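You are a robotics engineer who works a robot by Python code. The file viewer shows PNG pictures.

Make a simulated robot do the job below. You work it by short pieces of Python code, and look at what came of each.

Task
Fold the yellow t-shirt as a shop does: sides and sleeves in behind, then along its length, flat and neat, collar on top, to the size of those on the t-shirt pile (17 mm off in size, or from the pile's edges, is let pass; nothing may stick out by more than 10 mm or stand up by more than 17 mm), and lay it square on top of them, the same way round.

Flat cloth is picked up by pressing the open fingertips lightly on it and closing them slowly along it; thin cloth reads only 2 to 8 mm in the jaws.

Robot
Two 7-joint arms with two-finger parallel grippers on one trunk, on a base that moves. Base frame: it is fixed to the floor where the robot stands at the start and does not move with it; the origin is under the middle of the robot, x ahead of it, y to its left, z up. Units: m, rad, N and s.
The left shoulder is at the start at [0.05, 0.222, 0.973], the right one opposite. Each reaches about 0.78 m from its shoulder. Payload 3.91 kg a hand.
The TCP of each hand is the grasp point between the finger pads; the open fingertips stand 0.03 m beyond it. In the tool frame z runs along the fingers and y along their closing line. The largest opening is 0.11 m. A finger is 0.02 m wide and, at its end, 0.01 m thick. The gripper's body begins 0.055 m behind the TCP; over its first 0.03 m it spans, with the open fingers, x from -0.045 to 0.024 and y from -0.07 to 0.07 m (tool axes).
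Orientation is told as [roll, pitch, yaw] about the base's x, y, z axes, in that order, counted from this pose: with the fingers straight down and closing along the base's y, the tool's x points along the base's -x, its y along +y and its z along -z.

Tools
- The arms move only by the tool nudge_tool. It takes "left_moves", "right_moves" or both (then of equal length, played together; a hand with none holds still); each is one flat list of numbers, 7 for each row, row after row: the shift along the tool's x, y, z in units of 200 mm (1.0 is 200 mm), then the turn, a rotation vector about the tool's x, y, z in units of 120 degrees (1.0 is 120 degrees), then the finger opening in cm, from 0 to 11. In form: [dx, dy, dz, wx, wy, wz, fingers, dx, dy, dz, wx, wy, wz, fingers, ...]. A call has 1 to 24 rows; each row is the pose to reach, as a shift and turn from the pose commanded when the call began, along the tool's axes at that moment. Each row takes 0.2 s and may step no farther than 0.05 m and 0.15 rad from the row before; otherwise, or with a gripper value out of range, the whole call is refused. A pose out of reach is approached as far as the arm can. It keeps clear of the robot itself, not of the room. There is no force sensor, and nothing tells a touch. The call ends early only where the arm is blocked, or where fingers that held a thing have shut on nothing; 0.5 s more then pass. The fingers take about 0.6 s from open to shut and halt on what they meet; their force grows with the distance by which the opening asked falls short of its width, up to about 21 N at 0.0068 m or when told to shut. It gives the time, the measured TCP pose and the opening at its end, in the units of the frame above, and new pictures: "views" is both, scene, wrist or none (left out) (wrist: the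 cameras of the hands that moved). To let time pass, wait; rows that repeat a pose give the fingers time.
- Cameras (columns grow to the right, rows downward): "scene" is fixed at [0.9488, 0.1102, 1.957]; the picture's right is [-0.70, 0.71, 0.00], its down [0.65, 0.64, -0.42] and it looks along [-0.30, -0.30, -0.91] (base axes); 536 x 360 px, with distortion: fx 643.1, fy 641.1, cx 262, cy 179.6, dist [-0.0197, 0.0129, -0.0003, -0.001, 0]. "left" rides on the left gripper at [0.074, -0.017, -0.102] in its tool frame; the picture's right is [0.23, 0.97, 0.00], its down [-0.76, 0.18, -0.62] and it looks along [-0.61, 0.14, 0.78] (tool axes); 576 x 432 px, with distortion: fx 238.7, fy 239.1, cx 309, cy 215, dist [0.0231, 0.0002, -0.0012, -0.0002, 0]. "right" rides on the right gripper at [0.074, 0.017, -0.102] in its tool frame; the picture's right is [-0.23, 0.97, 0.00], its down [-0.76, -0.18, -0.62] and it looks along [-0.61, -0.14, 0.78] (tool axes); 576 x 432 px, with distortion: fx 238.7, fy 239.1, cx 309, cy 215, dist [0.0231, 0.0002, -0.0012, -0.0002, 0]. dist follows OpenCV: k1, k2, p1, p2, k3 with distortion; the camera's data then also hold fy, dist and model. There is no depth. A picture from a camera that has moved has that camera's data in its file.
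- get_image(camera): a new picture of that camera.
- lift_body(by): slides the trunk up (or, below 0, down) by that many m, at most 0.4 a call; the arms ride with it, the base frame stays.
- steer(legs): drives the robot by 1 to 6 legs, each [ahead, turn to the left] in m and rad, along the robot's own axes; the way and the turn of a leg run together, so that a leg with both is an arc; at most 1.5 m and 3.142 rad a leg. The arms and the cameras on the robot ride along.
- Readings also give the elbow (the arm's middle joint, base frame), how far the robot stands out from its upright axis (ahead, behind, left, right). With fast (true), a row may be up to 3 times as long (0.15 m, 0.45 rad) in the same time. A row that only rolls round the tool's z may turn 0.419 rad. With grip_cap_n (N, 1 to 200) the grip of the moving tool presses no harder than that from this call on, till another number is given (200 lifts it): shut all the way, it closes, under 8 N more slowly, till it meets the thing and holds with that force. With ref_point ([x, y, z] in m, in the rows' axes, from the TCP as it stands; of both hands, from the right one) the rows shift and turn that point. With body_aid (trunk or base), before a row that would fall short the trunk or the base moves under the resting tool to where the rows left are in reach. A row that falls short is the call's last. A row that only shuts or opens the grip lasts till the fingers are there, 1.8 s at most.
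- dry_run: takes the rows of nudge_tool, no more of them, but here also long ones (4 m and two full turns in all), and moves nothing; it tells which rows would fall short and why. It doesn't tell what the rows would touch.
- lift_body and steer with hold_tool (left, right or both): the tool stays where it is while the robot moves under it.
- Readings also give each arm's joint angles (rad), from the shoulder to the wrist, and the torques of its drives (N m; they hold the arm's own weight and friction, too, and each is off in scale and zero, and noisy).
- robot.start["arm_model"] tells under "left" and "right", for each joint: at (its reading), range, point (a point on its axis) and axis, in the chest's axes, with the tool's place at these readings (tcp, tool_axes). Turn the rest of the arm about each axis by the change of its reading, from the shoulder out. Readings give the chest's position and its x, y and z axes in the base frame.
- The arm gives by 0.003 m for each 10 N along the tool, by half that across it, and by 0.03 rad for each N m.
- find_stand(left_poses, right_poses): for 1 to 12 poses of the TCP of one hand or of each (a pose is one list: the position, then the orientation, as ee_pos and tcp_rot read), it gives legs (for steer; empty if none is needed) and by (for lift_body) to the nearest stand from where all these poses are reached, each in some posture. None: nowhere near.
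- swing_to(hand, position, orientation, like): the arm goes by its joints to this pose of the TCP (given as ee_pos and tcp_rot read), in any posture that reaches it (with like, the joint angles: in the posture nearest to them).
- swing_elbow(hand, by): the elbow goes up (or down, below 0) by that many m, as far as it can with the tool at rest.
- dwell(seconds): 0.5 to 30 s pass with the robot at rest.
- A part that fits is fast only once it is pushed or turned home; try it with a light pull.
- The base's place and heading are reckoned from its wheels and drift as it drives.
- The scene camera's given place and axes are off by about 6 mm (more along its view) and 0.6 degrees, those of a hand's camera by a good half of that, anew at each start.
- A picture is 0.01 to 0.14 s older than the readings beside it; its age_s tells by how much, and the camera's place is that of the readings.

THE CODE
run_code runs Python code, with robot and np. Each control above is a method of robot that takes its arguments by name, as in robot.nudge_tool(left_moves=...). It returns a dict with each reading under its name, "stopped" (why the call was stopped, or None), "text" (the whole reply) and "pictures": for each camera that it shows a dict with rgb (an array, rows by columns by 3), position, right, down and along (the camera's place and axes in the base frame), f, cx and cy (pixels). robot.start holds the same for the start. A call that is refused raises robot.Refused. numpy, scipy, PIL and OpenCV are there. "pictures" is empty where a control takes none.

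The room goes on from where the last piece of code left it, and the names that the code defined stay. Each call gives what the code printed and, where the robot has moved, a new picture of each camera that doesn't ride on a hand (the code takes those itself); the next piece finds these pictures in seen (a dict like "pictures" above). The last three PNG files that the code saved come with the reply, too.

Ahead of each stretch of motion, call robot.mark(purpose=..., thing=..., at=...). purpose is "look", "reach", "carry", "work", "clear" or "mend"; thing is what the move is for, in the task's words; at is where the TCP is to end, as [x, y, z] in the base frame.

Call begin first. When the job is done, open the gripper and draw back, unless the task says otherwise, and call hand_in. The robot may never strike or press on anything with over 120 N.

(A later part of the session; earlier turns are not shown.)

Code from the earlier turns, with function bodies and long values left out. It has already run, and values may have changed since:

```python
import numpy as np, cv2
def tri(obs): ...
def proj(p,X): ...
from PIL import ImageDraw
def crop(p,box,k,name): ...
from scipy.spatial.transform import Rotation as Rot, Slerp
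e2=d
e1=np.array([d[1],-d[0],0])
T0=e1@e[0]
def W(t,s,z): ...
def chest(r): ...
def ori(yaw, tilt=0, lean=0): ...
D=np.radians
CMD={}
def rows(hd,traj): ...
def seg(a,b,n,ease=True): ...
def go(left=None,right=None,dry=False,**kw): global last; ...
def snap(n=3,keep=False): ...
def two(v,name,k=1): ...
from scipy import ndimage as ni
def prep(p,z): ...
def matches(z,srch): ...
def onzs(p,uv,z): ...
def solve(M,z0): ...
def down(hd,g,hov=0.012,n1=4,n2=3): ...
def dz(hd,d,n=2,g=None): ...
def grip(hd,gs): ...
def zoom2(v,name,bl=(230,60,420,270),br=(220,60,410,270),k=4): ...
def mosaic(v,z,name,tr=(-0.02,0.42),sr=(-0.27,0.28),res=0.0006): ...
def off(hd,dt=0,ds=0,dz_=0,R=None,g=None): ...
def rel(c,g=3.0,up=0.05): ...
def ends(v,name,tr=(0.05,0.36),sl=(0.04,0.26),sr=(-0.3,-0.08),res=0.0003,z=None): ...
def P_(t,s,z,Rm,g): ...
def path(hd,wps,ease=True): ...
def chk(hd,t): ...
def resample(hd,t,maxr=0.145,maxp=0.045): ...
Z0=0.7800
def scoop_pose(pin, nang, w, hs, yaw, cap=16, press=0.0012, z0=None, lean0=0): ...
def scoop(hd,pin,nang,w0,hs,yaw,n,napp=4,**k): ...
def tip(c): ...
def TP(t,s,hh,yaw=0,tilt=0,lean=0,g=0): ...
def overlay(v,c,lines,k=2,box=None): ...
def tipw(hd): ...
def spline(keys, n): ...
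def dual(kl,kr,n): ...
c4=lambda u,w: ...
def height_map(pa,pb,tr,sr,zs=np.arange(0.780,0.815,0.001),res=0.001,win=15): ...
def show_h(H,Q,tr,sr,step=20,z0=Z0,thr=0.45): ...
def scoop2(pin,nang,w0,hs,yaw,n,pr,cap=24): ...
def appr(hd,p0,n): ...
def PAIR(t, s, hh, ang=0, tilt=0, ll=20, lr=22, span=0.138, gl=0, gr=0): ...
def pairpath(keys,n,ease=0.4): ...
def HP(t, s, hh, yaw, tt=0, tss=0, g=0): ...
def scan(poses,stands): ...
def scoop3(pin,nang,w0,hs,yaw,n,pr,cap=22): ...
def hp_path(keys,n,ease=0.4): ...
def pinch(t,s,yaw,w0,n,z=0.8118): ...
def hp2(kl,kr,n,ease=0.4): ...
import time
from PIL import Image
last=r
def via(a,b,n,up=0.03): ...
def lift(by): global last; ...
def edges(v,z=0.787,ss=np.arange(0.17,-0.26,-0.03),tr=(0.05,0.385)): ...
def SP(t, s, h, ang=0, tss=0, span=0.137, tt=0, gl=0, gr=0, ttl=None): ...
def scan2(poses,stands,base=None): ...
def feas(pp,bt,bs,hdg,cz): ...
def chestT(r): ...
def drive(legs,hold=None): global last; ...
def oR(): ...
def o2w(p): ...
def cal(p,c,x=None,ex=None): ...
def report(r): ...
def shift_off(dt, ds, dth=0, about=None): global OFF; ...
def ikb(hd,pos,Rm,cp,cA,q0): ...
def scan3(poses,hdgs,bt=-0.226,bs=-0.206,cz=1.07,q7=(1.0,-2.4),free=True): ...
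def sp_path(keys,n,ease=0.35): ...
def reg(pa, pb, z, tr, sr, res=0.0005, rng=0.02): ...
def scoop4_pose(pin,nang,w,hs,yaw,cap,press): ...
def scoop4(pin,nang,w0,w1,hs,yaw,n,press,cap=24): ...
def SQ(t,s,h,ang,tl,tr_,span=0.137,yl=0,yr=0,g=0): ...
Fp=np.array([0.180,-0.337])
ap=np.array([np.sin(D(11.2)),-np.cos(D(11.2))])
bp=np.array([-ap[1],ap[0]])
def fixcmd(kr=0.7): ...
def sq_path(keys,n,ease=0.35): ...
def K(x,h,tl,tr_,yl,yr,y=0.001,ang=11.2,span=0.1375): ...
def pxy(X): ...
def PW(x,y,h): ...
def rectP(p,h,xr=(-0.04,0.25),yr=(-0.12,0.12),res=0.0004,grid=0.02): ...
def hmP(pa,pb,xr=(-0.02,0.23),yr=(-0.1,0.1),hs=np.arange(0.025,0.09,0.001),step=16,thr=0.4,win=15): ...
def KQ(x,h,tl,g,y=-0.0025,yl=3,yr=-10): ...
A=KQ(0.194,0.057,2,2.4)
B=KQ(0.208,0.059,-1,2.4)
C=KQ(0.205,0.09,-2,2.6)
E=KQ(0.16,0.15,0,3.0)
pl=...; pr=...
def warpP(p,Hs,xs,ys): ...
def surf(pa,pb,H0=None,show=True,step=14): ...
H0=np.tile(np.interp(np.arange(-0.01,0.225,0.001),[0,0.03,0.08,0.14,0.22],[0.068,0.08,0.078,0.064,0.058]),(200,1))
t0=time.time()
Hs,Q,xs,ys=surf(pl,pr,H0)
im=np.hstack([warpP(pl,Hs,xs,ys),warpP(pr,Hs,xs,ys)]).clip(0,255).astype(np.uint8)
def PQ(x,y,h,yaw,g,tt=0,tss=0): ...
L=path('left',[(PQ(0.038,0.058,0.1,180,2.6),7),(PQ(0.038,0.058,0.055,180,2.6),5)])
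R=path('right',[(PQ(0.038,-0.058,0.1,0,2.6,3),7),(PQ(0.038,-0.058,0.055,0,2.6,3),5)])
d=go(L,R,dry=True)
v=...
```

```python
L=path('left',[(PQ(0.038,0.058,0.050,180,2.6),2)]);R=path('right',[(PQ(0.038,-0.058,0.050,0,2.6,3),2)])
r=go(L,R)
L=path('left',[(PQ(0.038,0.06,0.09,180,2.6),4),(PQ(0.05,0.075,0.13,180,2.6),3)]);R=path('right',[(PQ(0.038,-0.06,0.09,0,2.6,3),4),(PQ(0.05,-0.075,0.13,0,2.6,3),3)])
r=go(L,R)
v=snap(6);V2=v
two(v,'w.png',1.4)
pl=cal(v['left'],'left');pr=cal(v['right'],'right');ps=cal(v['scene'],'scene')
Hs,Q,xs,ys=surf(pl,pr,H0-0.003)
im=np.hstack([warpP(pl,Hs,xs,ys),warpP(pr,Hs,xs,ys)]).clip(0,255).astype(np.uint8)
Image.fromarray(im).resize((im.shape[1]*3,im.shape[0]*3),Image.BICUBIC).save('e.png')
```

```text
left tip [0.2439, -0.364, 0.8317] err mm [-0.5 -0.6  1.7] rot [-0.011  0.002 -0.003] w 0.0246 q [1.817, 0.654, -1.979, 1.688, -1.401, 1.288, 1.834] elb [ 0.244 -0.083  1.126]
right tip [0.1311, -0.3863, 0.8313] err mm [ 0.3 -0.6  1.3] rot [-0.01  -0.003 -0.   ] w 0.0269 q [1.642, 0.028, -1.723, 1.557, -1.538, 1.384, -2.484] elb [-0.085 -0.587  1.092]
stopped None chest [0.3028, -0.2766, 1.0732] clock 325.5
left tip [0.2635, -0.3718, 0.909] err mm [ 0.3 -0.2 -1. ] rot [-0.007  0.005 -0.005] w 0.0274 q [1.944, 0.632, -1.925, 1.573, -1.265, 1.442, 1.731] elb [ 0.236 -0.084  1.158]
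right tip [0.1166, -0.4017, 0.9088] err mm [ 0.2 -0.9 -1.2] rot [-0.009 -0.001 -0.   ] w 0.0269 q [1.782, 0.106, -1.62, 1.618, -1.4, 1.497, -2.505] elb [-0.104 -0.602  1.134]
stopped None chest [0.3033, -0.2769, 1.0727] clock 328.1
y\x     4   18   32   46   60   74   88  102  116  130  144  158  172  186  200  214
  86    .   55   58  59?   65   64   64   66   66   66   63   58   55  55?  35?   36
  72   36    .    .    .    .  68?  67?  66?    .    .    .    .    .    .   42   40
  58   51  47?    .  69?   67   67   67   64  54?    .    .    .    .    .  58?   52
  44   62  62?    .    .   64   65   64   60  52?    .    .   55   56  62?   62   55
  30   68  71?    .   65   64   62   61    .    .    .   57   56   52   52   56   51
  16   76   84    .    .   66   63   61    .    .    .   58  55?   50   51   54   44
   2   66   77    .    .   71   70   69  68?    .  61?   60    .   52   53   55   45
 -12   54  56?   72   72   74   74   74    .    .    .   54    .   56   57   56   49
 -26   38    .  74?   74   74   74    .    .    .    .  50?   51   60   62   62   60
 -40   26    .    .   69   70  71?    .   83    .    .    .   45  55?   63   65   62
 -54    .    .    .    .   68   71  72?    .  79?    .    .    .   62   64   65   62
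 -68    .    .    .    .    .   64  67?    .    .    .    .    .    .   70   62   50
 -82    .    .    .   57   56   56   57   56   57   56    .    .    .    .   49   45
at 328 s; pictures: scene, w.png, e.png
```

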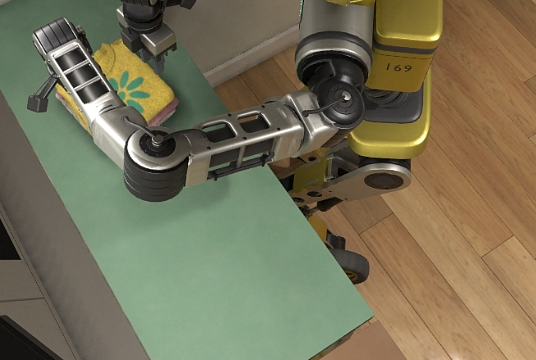

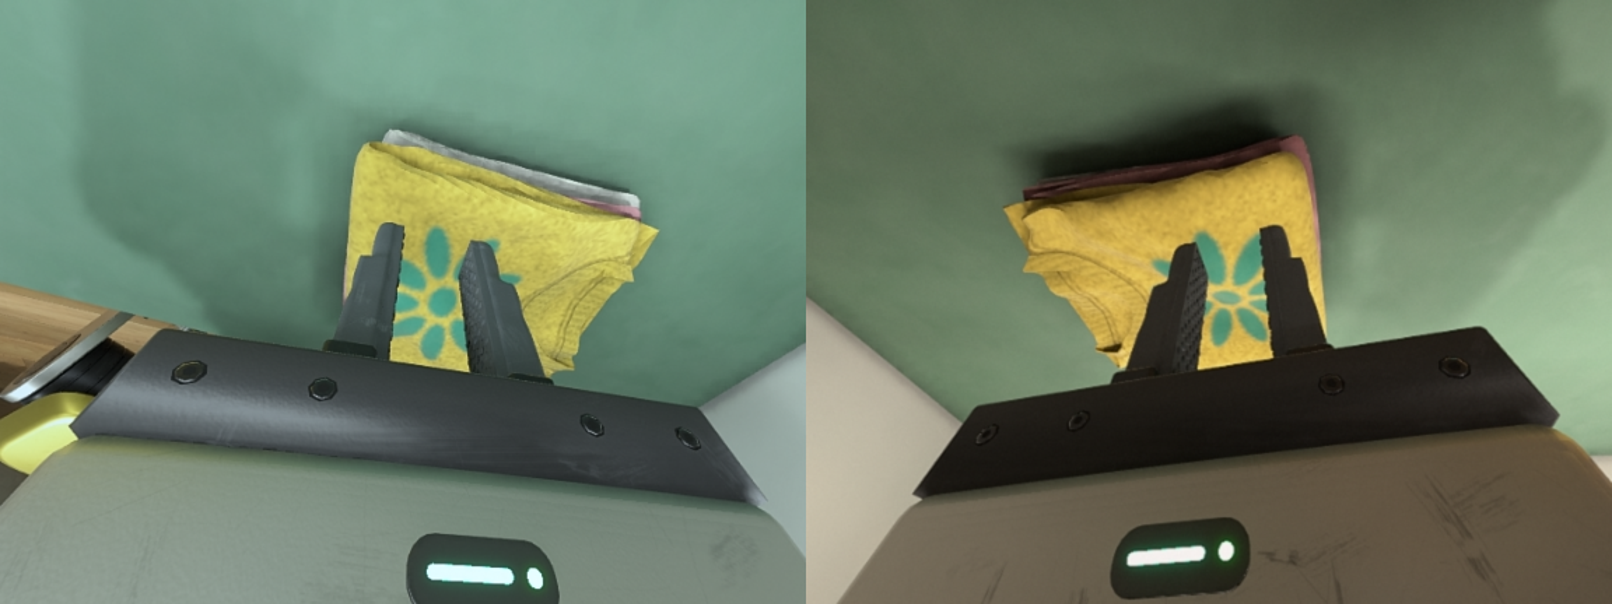

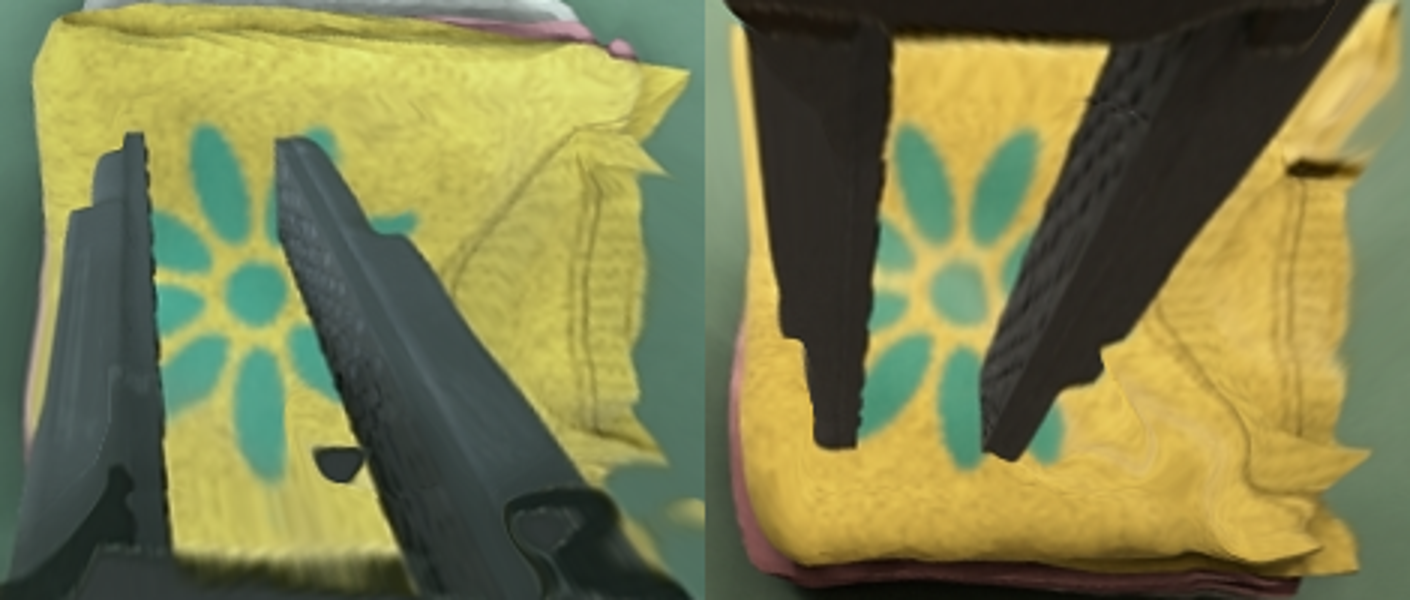

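```python
robot.mark(purpose='work',thing='middle of the folded yellow t-shirt',at=list(map(float,PQ(0.04,-0.012,0.053,0,2.6)[0])))
R=path('right',[(PQ(0.04,-0.012,0.088,0,2.6,2),4),(PQ(0.04,-0.012,0.053,0,2.6,2),4),(PQ(0.04,-0.012,0.084,0,2.6,2),3),(PQ(0.092,-0.036,0.084,0,2.6,2),3),(PQ(0.092,-0.036,0.054,0,2.6,2),4)])
L=seg(CMD['left'],PQ(0.15,0.115,0.16,180,2.6),6);L=L+[L[-1]]*(len(R)-len(L))
d=go(L,R,dry=True)
if 'every row' in d['text']:
    r=go(L,R)
    R=path('right',[(PQ(0.092,-0.038,0.09,0,2.6,2),3),(PQ(0.16,-0.075,0.16,0,2.6,2),4)])
    L=[CMD['left']]*3+seg(CMD['left'],PQ(0.16,0.075,0.16,180,2.6),4)
    r=go(L,R)
    v=snap(6);V3=v
    two(v,'w.png',1.4)
    pl=cal(v['left'],'left');pr=cal(v['right'],'right');ps=cal(v['scene'],'scene')
    H1=np.tile(np.interp(np.arange(-0.01,0.225,0.001),[0,0.03,0.08,0.14,0.22],[0.06,0.066,0.065,0.06,0.058]),(200,1))
    Hs,Q,xs,ys=surf(pl,pr,H1)
    Image.fromarray(np.hstack([np.array(rectP(pl,0.055)),np.array(rectP(pr,0.055))])).save('e.png')
    zoom2(v,'z.png',(130,30,410,270),(210,30,490,270),3)
```

```text
every row is in reach
left tip [0.3217, -0.4618, 0.9396] err mm [-0.1  0.3 -0.4] rot [-0.007  0.003 -0.005] w 0.0274 q [1.85, 0.253, -1.868, 0.846, -1.216, 1.581, 1.419] elb [ 0.208 -0.195  1.148]
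right tip [0.1631, -0.436, 0.8343] err mm [ 0.  -1.6  0.3] rot [-0.009 -0.005  0.   ] w 0.0269 q [1.634, 0.042, -1.716, 1.361, -1.504, 1.412, -2.695] elb [-0.087 -0.591  1.089]
stopped None chest [0.3031, -0.2767, 1.0728] clock 332.1
left tip [0.2849, -0.4794, 0.9397] err mm [ 0.3  0.1 -0.3] rot [-0.007  0.003 -0.003] w 0.0274 q [1.868, 0.229, -1.855, 0.946, -1.208, 1.562, 1.539] elb [ 0.204 -0.201  1.153]
right tip [0.1373, -0.5098, 0.9396] err mm [-0.6 -1.  -0.4] rot [-0.007 -0.003  0.   ] w 0.0269 q [1.81, 0.243, -1.618, 1.408, -1.361, 1.583, -2.843] elb [-0.134 -0.629  1.141]
stopped None chest [0.3034, -0.2769, 1.0725] clock 334.2
y\x     4   18   32   46   60   74   88  102  116  130  144  158  172  186  200  214
  86   58  70?   75   72   70    .   73   70  73?   81   82  84?  78?   57   55  52?
  72   61   66   70   71   70   71   71   71    .    .    .    .    .   59   54   43
  58   62   67   70   70   67   67   67   65    .    .    .    .   59   60   58   53
  44   62   67   70   69   66   65   64   64  64?    .    .    .   58   62   62   62
  30   62   67   68   66   63   61   60   62  62?    .    .    .   56   53   56   57
  16   63   66   65   63   62   60   59   58   58    .    .    .   51   51   54  56?
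   2   62   66   65   65   65   64   63   60   58   54    .    .   52   53   53    .
 -12   60   66   69   69   69   68   68   66   64    .  65?   63   56   57  56?    .
 -26   58   66   69   71   70   69   70   69   66    .   74   67   61   61   64  66?
 -40   56   65   68   69   70   69   71   71    .    .  76?   62   61   62   65  63?
 -54   55   64   67   68   69   69   71   72   71    .    .    .   59   60   61   61
 -68   51   63   66   67   69   70   71    .    .    .    .  61?   59   59   55   49
 -82   53   59   65   66   69   68   69   64  54?    .    .   61   60   60   53   47
at 334 s; pictures: scene, w.png, e.png, z.png
```

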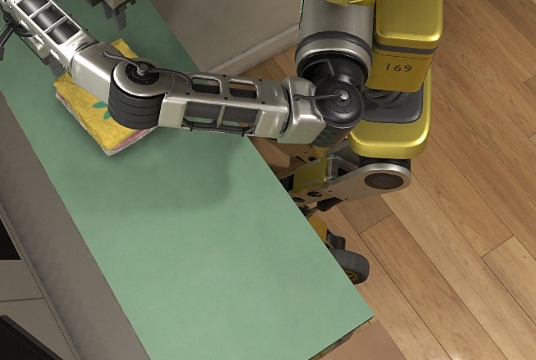

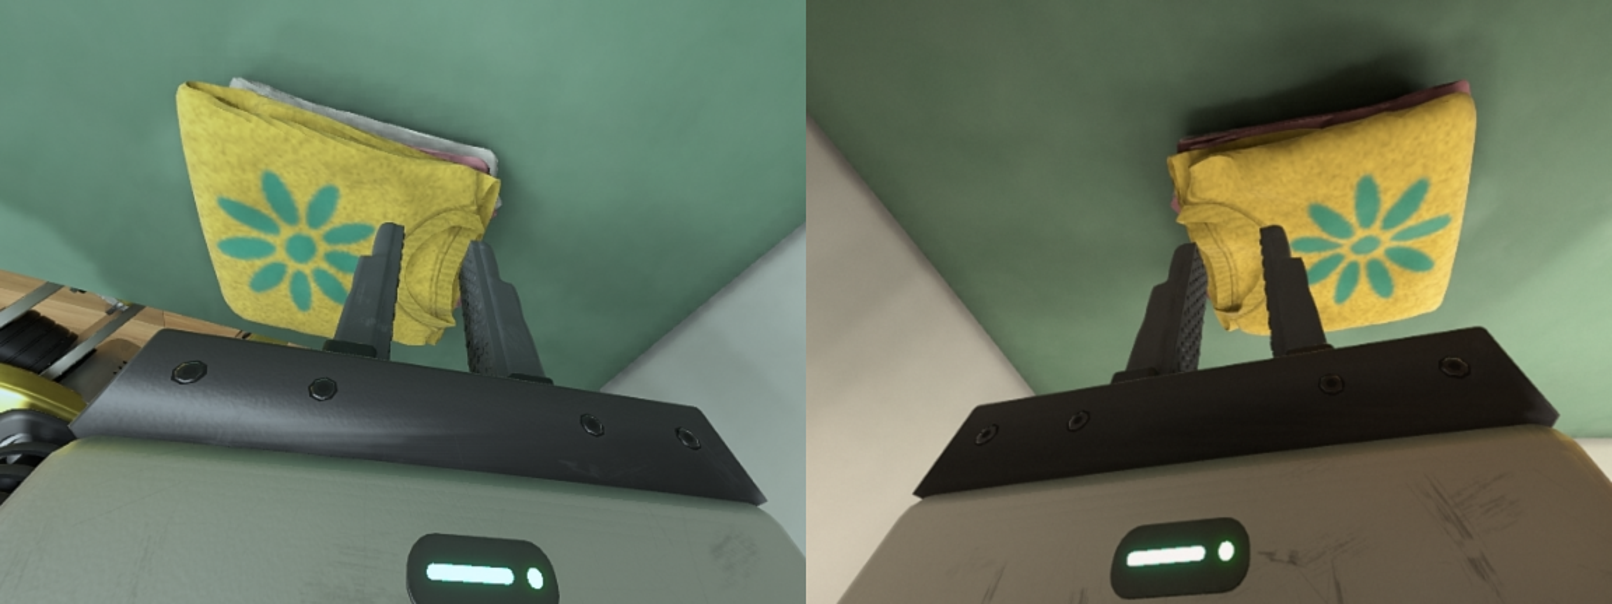

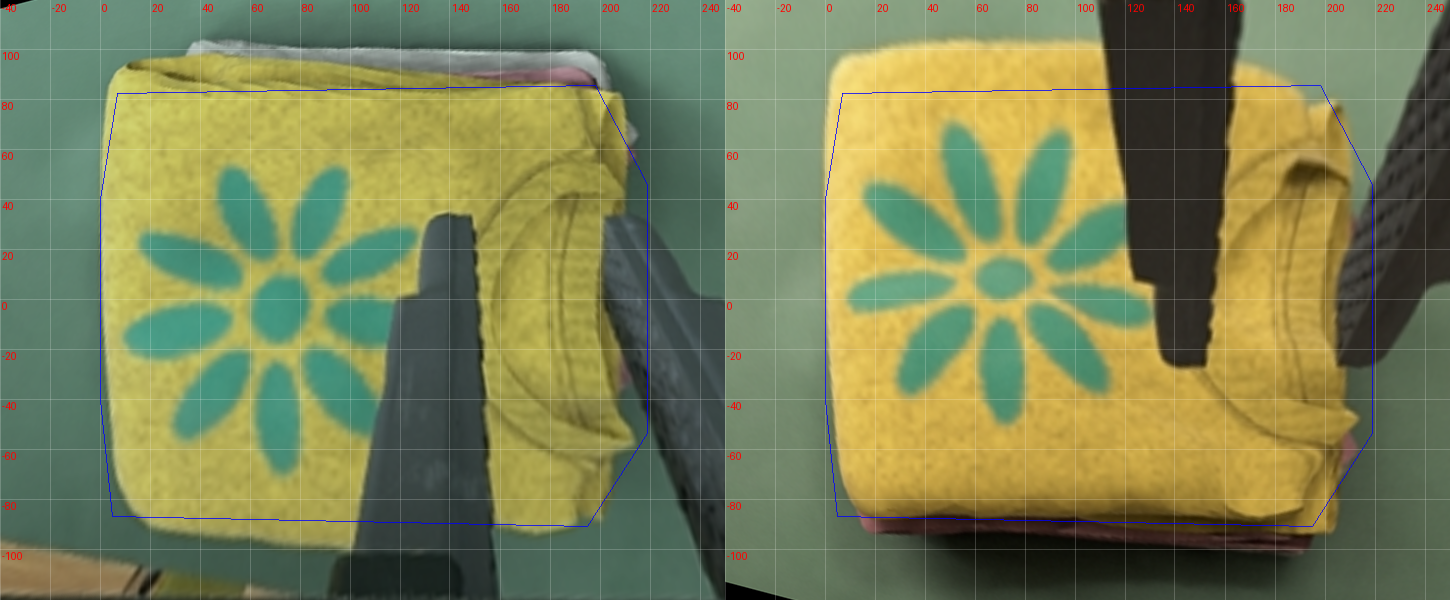

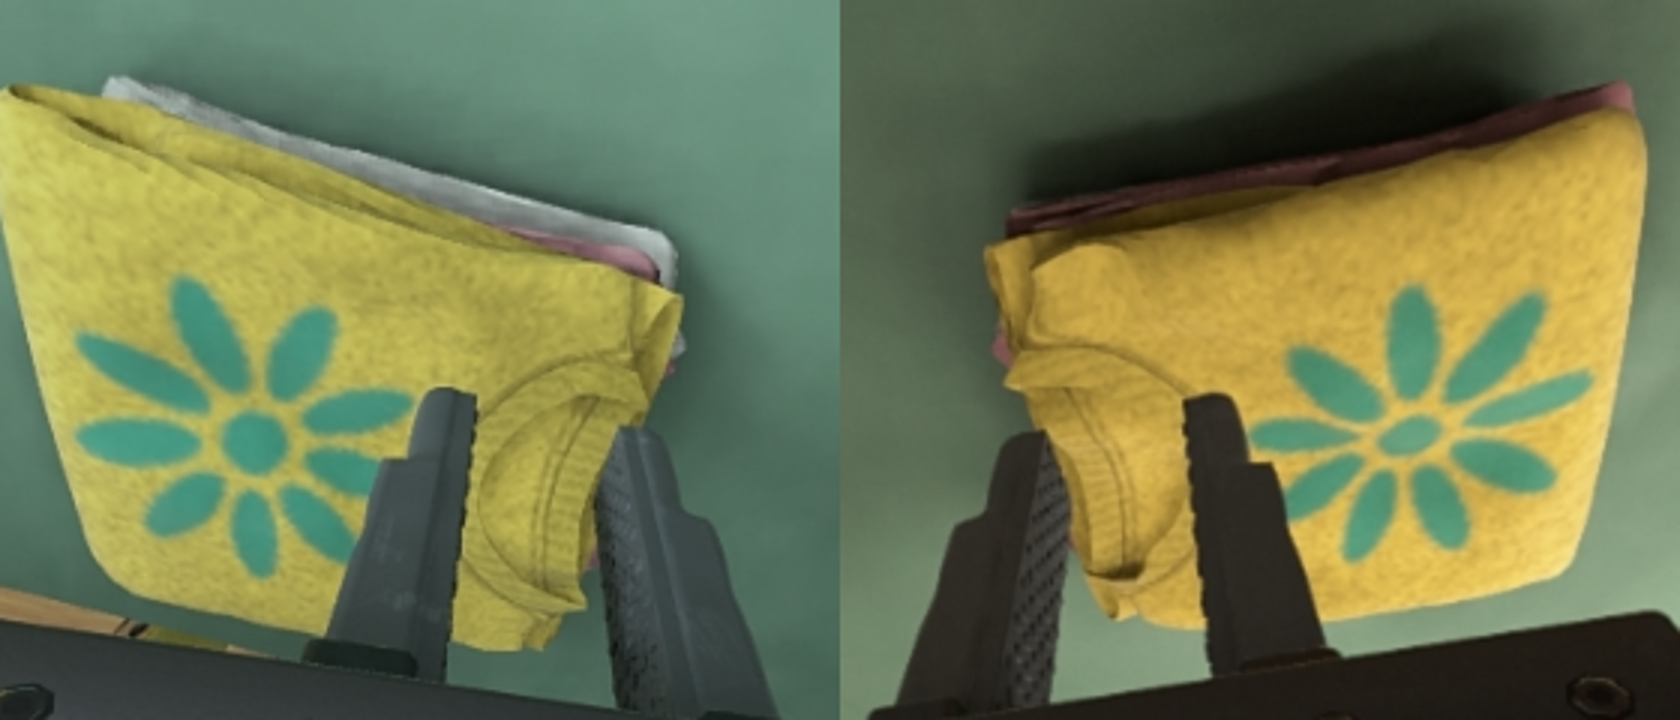

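```python
v=snap(8)
pl=cal(v['left'],'left');pr=cal(v['right'],'right')
def cz(p,box,k):
    im=Image.fromarray(p['rgb']).crop(box);im=im.resize((im.width*k,im.height*k),Image.LANCZOS);d=ImageDraw.Draw(im)
    for u in range((box[0]//10+1)*10,box[2],10):d.line([((u-box[0]+.5)*k,0),((u-box[0]+.5)*k,8)],fill=(255,0,0));d.text(((u-box[0]+.5)*k+2,8),str(u),fill=(255,0,0))
    for w in range((box[1]//10+1)*10,box[3],10):d.line([(0,(w-box[1]+.5)*k),(8,(w-box[1]+.5)*k)],fill=(255,0,0));d.text((10,(w-box[1]+.5)*k-4),str(w),fill=(255,0,0))
    return np.array(im)
Image.fromarray(np.hstack([cz(pl,(275,100,375,255),7),cz(pr,(245,95,345,250),7)])).save('c.png')
pl2=cal(V2['left'],'left');pr2=cal(V2['right'],'right')
Image.fromarray(np.hstack([cz(pl2,(380,130,480,275),7),cz(pr2,(130,125,230,270),7)])).save('d.png')
```

```text
at 334 s; pictures: c.png, d.png
```

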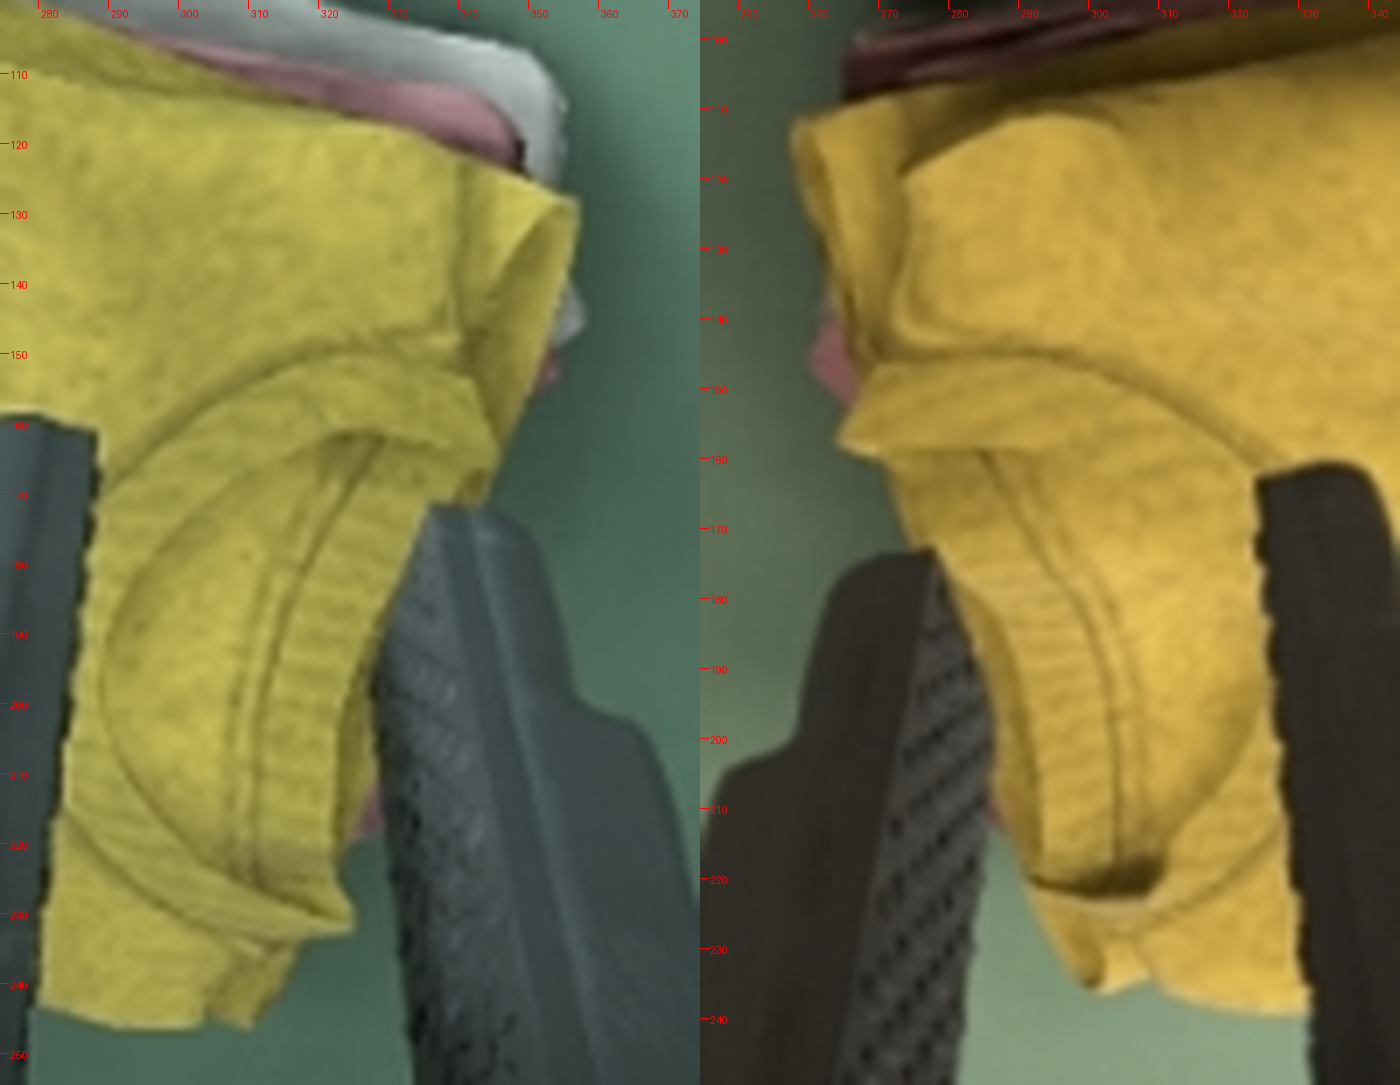

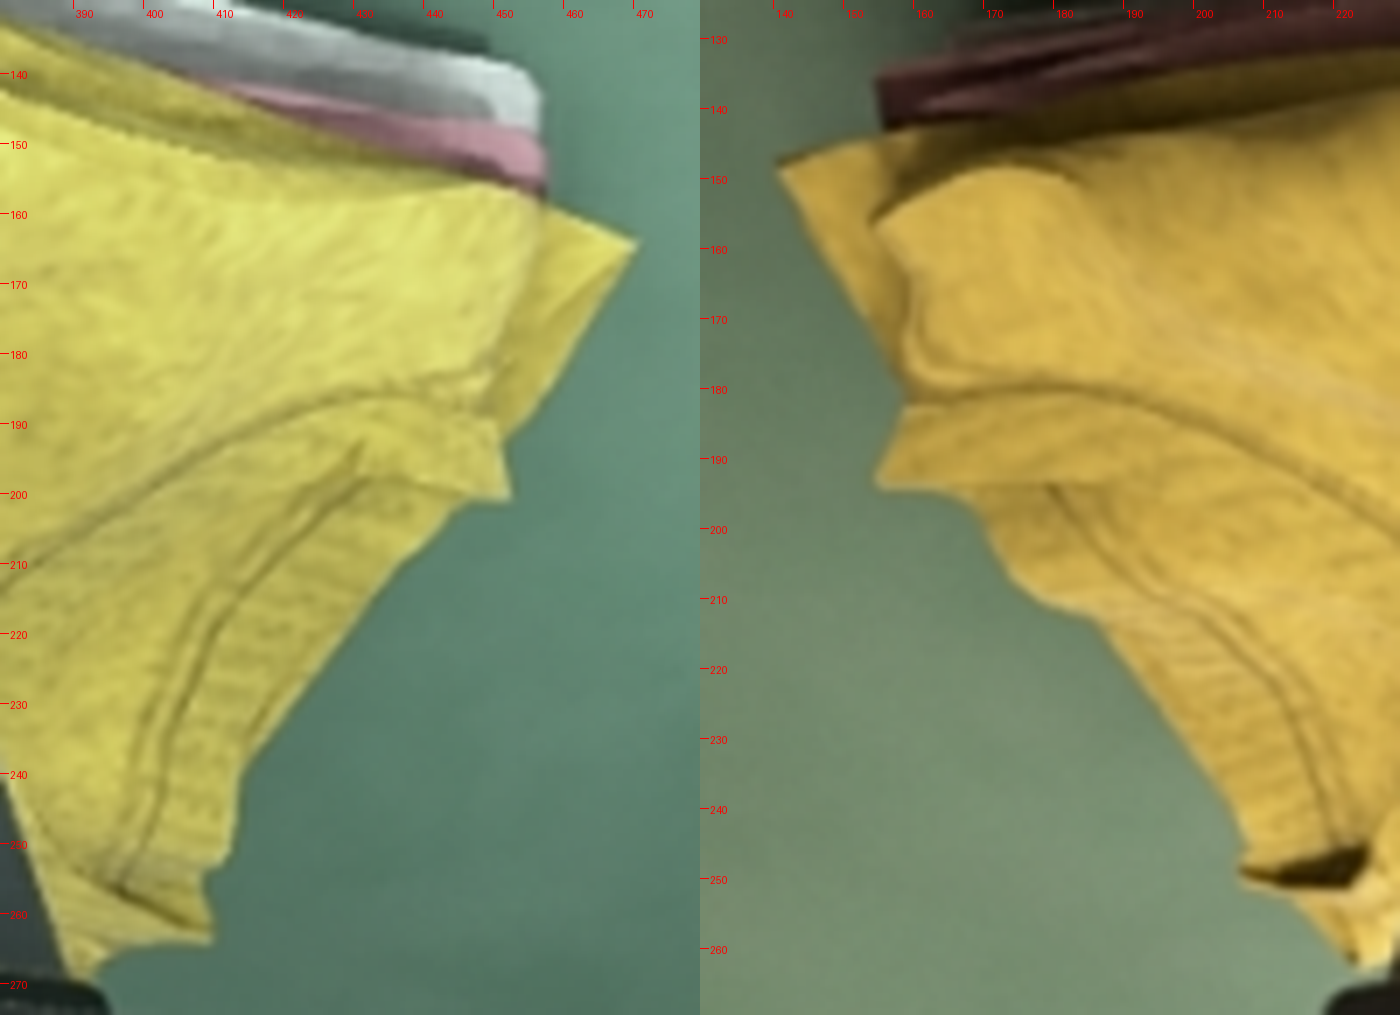

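```python
F={'far hem':[(pl,357,128.5),(pr,301,236),(pl2,470.3,164.5)],
'far shoulder':[(pl,340,121),(pl2,457,158.5)],
'far tip':[(pl,346,164.5),(pr,291.5,220),(pl2,452.5,201),(pr2,206.5,249.3)],
'near hem':[(pl,310.3,246),(pr,257.7,111.8),(pr2,140.4,148.6)],
'near shoulder':[(pl,304,245),(pr,273.3,120),(pr2,154,156.7)],
'near tip':[(pl,325,232.5),(pr,264,157.5),(pl2,410,264),(pr2,154.5,193.8)],
'near base':[(pl,315,234),(pr,270,146),(pr2,158.7,182.5)],
'far base':[(pl,340.5,152),(pl2,450,188.5)]}
for k,o in F.items():
    X,e=tri(o);print(k,pxy(X),e)
```

```text
far hem [0.2071, 0.0817, 0.0522] [0.0016, 0.0015, 0.0003]
far shoulder [0.1897, 0.0851, 0.0539] [0.0004, 0.0004]
far tip [0.2091, 0.0441, 0.058] [0.001, 0.0006, 0.0012, 0.0002]
near hem [0.2027, -0.0917, 0.0502] [0.001, 0.0012, 0.0003]
near shoulder [0.1904, -0.0839, 0.0575] [0.0004, 0.0005, 0.0005]
near tip [0.211, -0.0511, 0.0634] [0.0009, 0.0003, 0.0009, 0.0003]
near base [0.2013, -0.0598, 0.0591] [0.001, 0.0004, 0.0007]
far base [0.1986, 0.057, 0.0587] [0.0005, 0.0005]
at 334 s; pictures: none, as the robot has not moved
```

```python
robot.mark(purpose='work',thing='shoulders of the folded yellow t-shirt',at=list(map(float,PQ(0.2,0.066,0.05,180,0)[0])))
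L=path('left',[(PQ(0.187,0.066,0.08,180,0),5),(PQ(0.187,0.066,0.0505,180,0),4)]);R=path('right',[(PQ(0.189,-0.068,0.08,-6,0),5),(PQ(0.189,-0.068,0.0505,-6,0),4)])
d=go(L+[PQ(0.2,0.066,0.05,180,0)],R+[PQ(0.199,-0.071,0.05,-6,0)],dry=True)
if 'every row' in d['text']:
    r=go(L,R)
    v=snap(3);VA=v
    zoom2(v,'z.png',(220,90,420,270),(210,90,410,270),4)
```

```text
every row is in reach
left tip [0.2806, -0.5081, 0.8305] err mm [-0.5 -0.4  0. ] rot [ 0.     0.002 -0.005] w 0.0 q [1.66, 0.112, -1.904, 0.806, -1.279, 1.403, 1.517] elb [ 0.194 -0.237  1.093]
right tip [0.1504, -0.5371, 0.831] err mm [-0.1 -1.4  0.5] rot [-0.005 -0.006 -0.002] w 0.0 q [1.623, 0.218, -1.726, 1.299, -1.489, 1.44, -2.829] elb [-0.122 -0.63   1.085]
stopped None chest [0.3031, -0.2766, 1.0726] clock 336.5
at 336 s; pictures: scene, z.png
```

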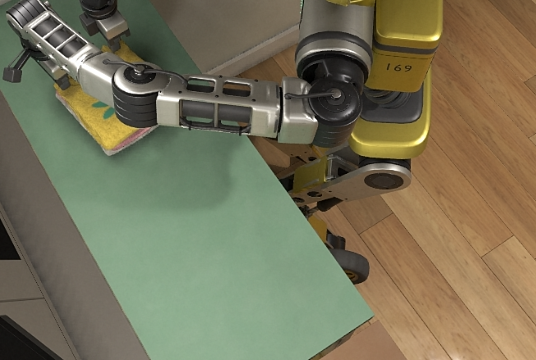

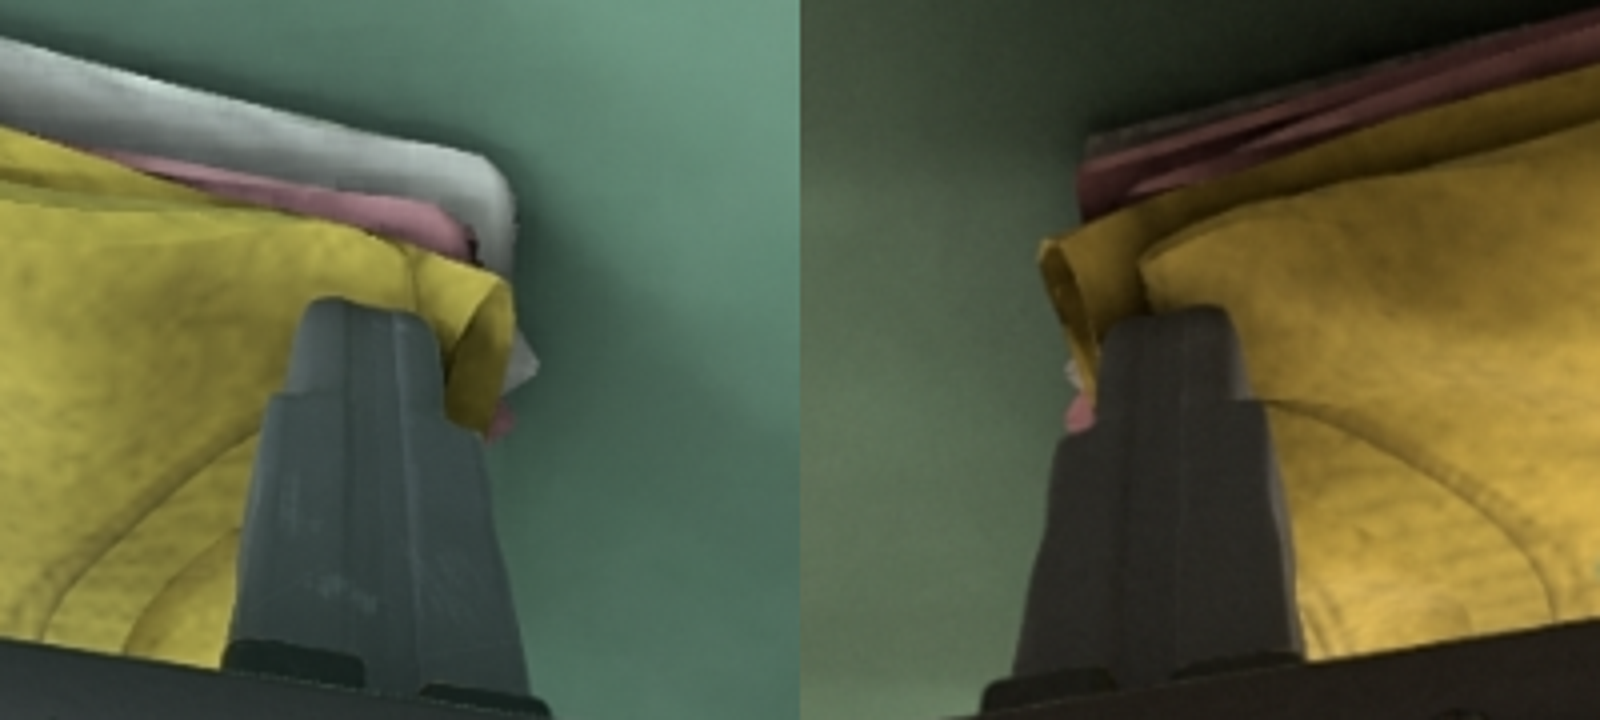

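```python
L=[PQ(0.1875,0.066,0.0497,180,0)]+seg(PQ(0.1875,0.066,0.0497,180,0),PQ(0.199,0.066,0.0494,180,0),4)
R=[PQ(0.1893,-0.068,0.0503,-6,0)]+seg(PQ(0.1893,-0.068,0.0503,-6,0),PQ(0.198,-0.071,0.05,-6,0),4)
r=go(L,R)
v=snap(3)
zoom2(v,'z.png',(220,90,420,270),(210,90,410,270),4)
a=np.hstack([np.array(rectP(cal(VA[c],c),0.051,(0.13,0.24),yr,0.00025,0.01)) for c,yr in (('left',(0.02,0.11)),('right',(-0.11,-0.02)))])
b=np.hstack([np.array(rectP(cal(v[c],c),0.051,(0.13,0.24),yr,0.00025,0.01)) for c,yr in (('left',(0.02,0.11)),('right',(-0.11,-0.02)))])
Image.fromarray(np.vstack([a,b])).save('e.png')
```

```text
left tip [0.2824, -0.5198, 0.8301] err mm [-1.  -0.3  0.7] rot [ 0.002  0.002 -0.005] w 0.0 q [1.639, 0.044, -1.897, 0.681, -1.272, 1.426, 1.464] elb [ 0.181 -0.253  1.086]
right tip [0.1492, -0.5462, 0.8298] err mm [-0.1 -1.1 -0.2] rot [-0.005 -0.006 -0.002] w 0.0 q [1.62, 0.232, -1.726, 1.29, -1.489, 1.44, -2.854] elb [-0.126 -0.632  1.084]
stopped None chest [0.3032, -0.2766, 1.0725] clock 337.8
at 338 s; pictures: scene, z.png, e.png
```

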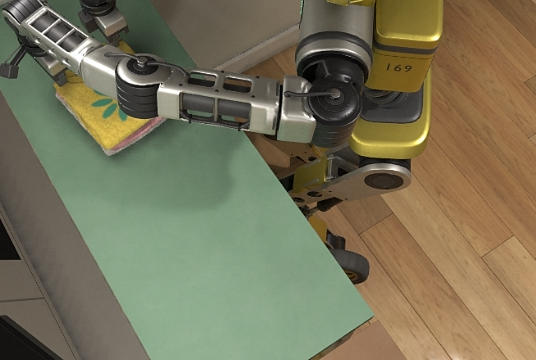

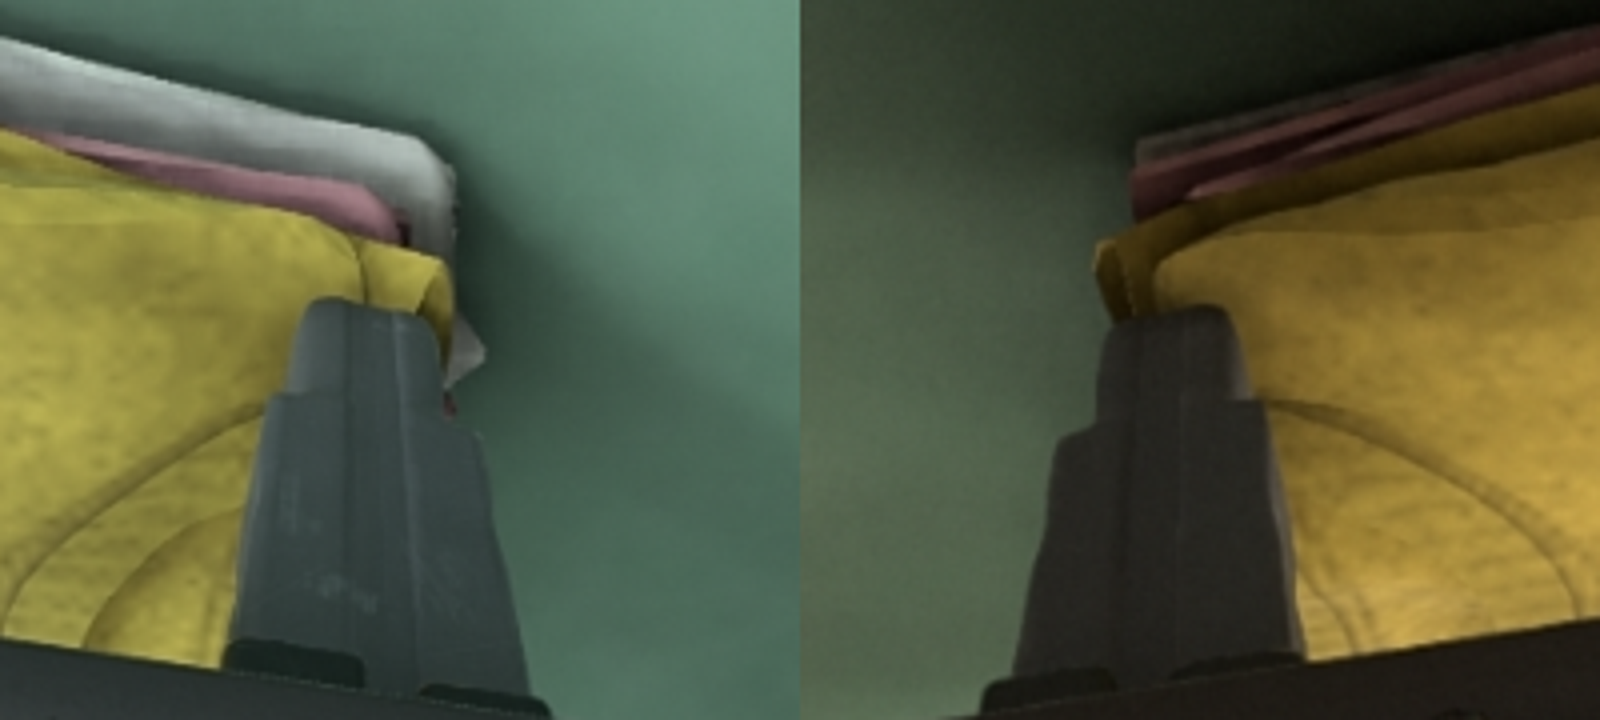

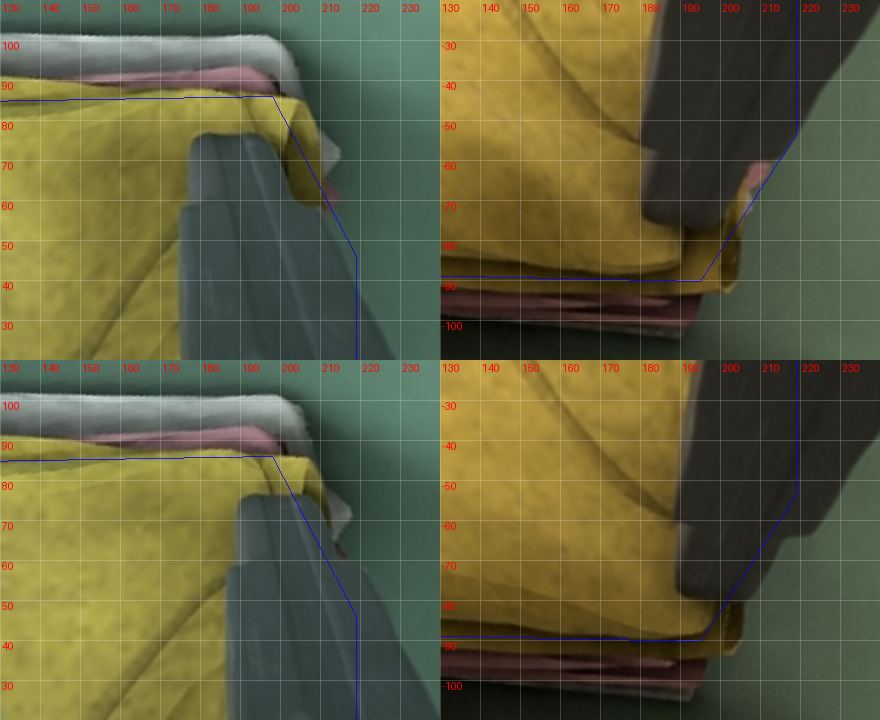

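```python
L=path('left',[(PQ(0.199,0.066,0.075,180,0),2),(PQ(0.13,0.075,0.13,180,0),4)]);R=path('right',[(PQ(0.198,-0.071,0.075,-6,0),2),(PQ(0.13,-0.075,0.13,-2,0),4)])
r=go(L,R)
v=snap(8);V4=v
pl=cal(v['left'],'left');pr=cal(v['right'],'right')
Image.fromarray(np.hstack([np.array(rectP(pl,0.055)),np.array(rectP(pr,0.055))])).save('e.png')
Image.fromarray(np.hstack([cz(pl,(305,115,415,270),7),cz(pr,(205,110,315,265),7)])).save('c.png')
two(v,'w.png',1.4)
```

```text
left tip [0.2789, -0.45, 0.91] err mm [ 0.1  0.1 -0. ] rot [-0.002  0.002 -0.005] w 0.0 q [1.85, 0.358, -1.869, 1.175, -1.253, 1.492, 1.627] elb [ 0.222 -0.167  1.146]
right tip [0.132, -0.4808, 0.9095] err mm [-0.1 -1.5 -0.5] rot [-0.01   0.001 -0.002] w 0.0 q [1.773, 0.188, -1.651, 1.45, -1.379, 1.559, -2.719] elb [-0.12  -0.62   1.131]
stopped None chest [0.3034, -0.277, 1.073] clock 339.7
at 340 s; pictures: scene, e.png, c.png, w.png
```

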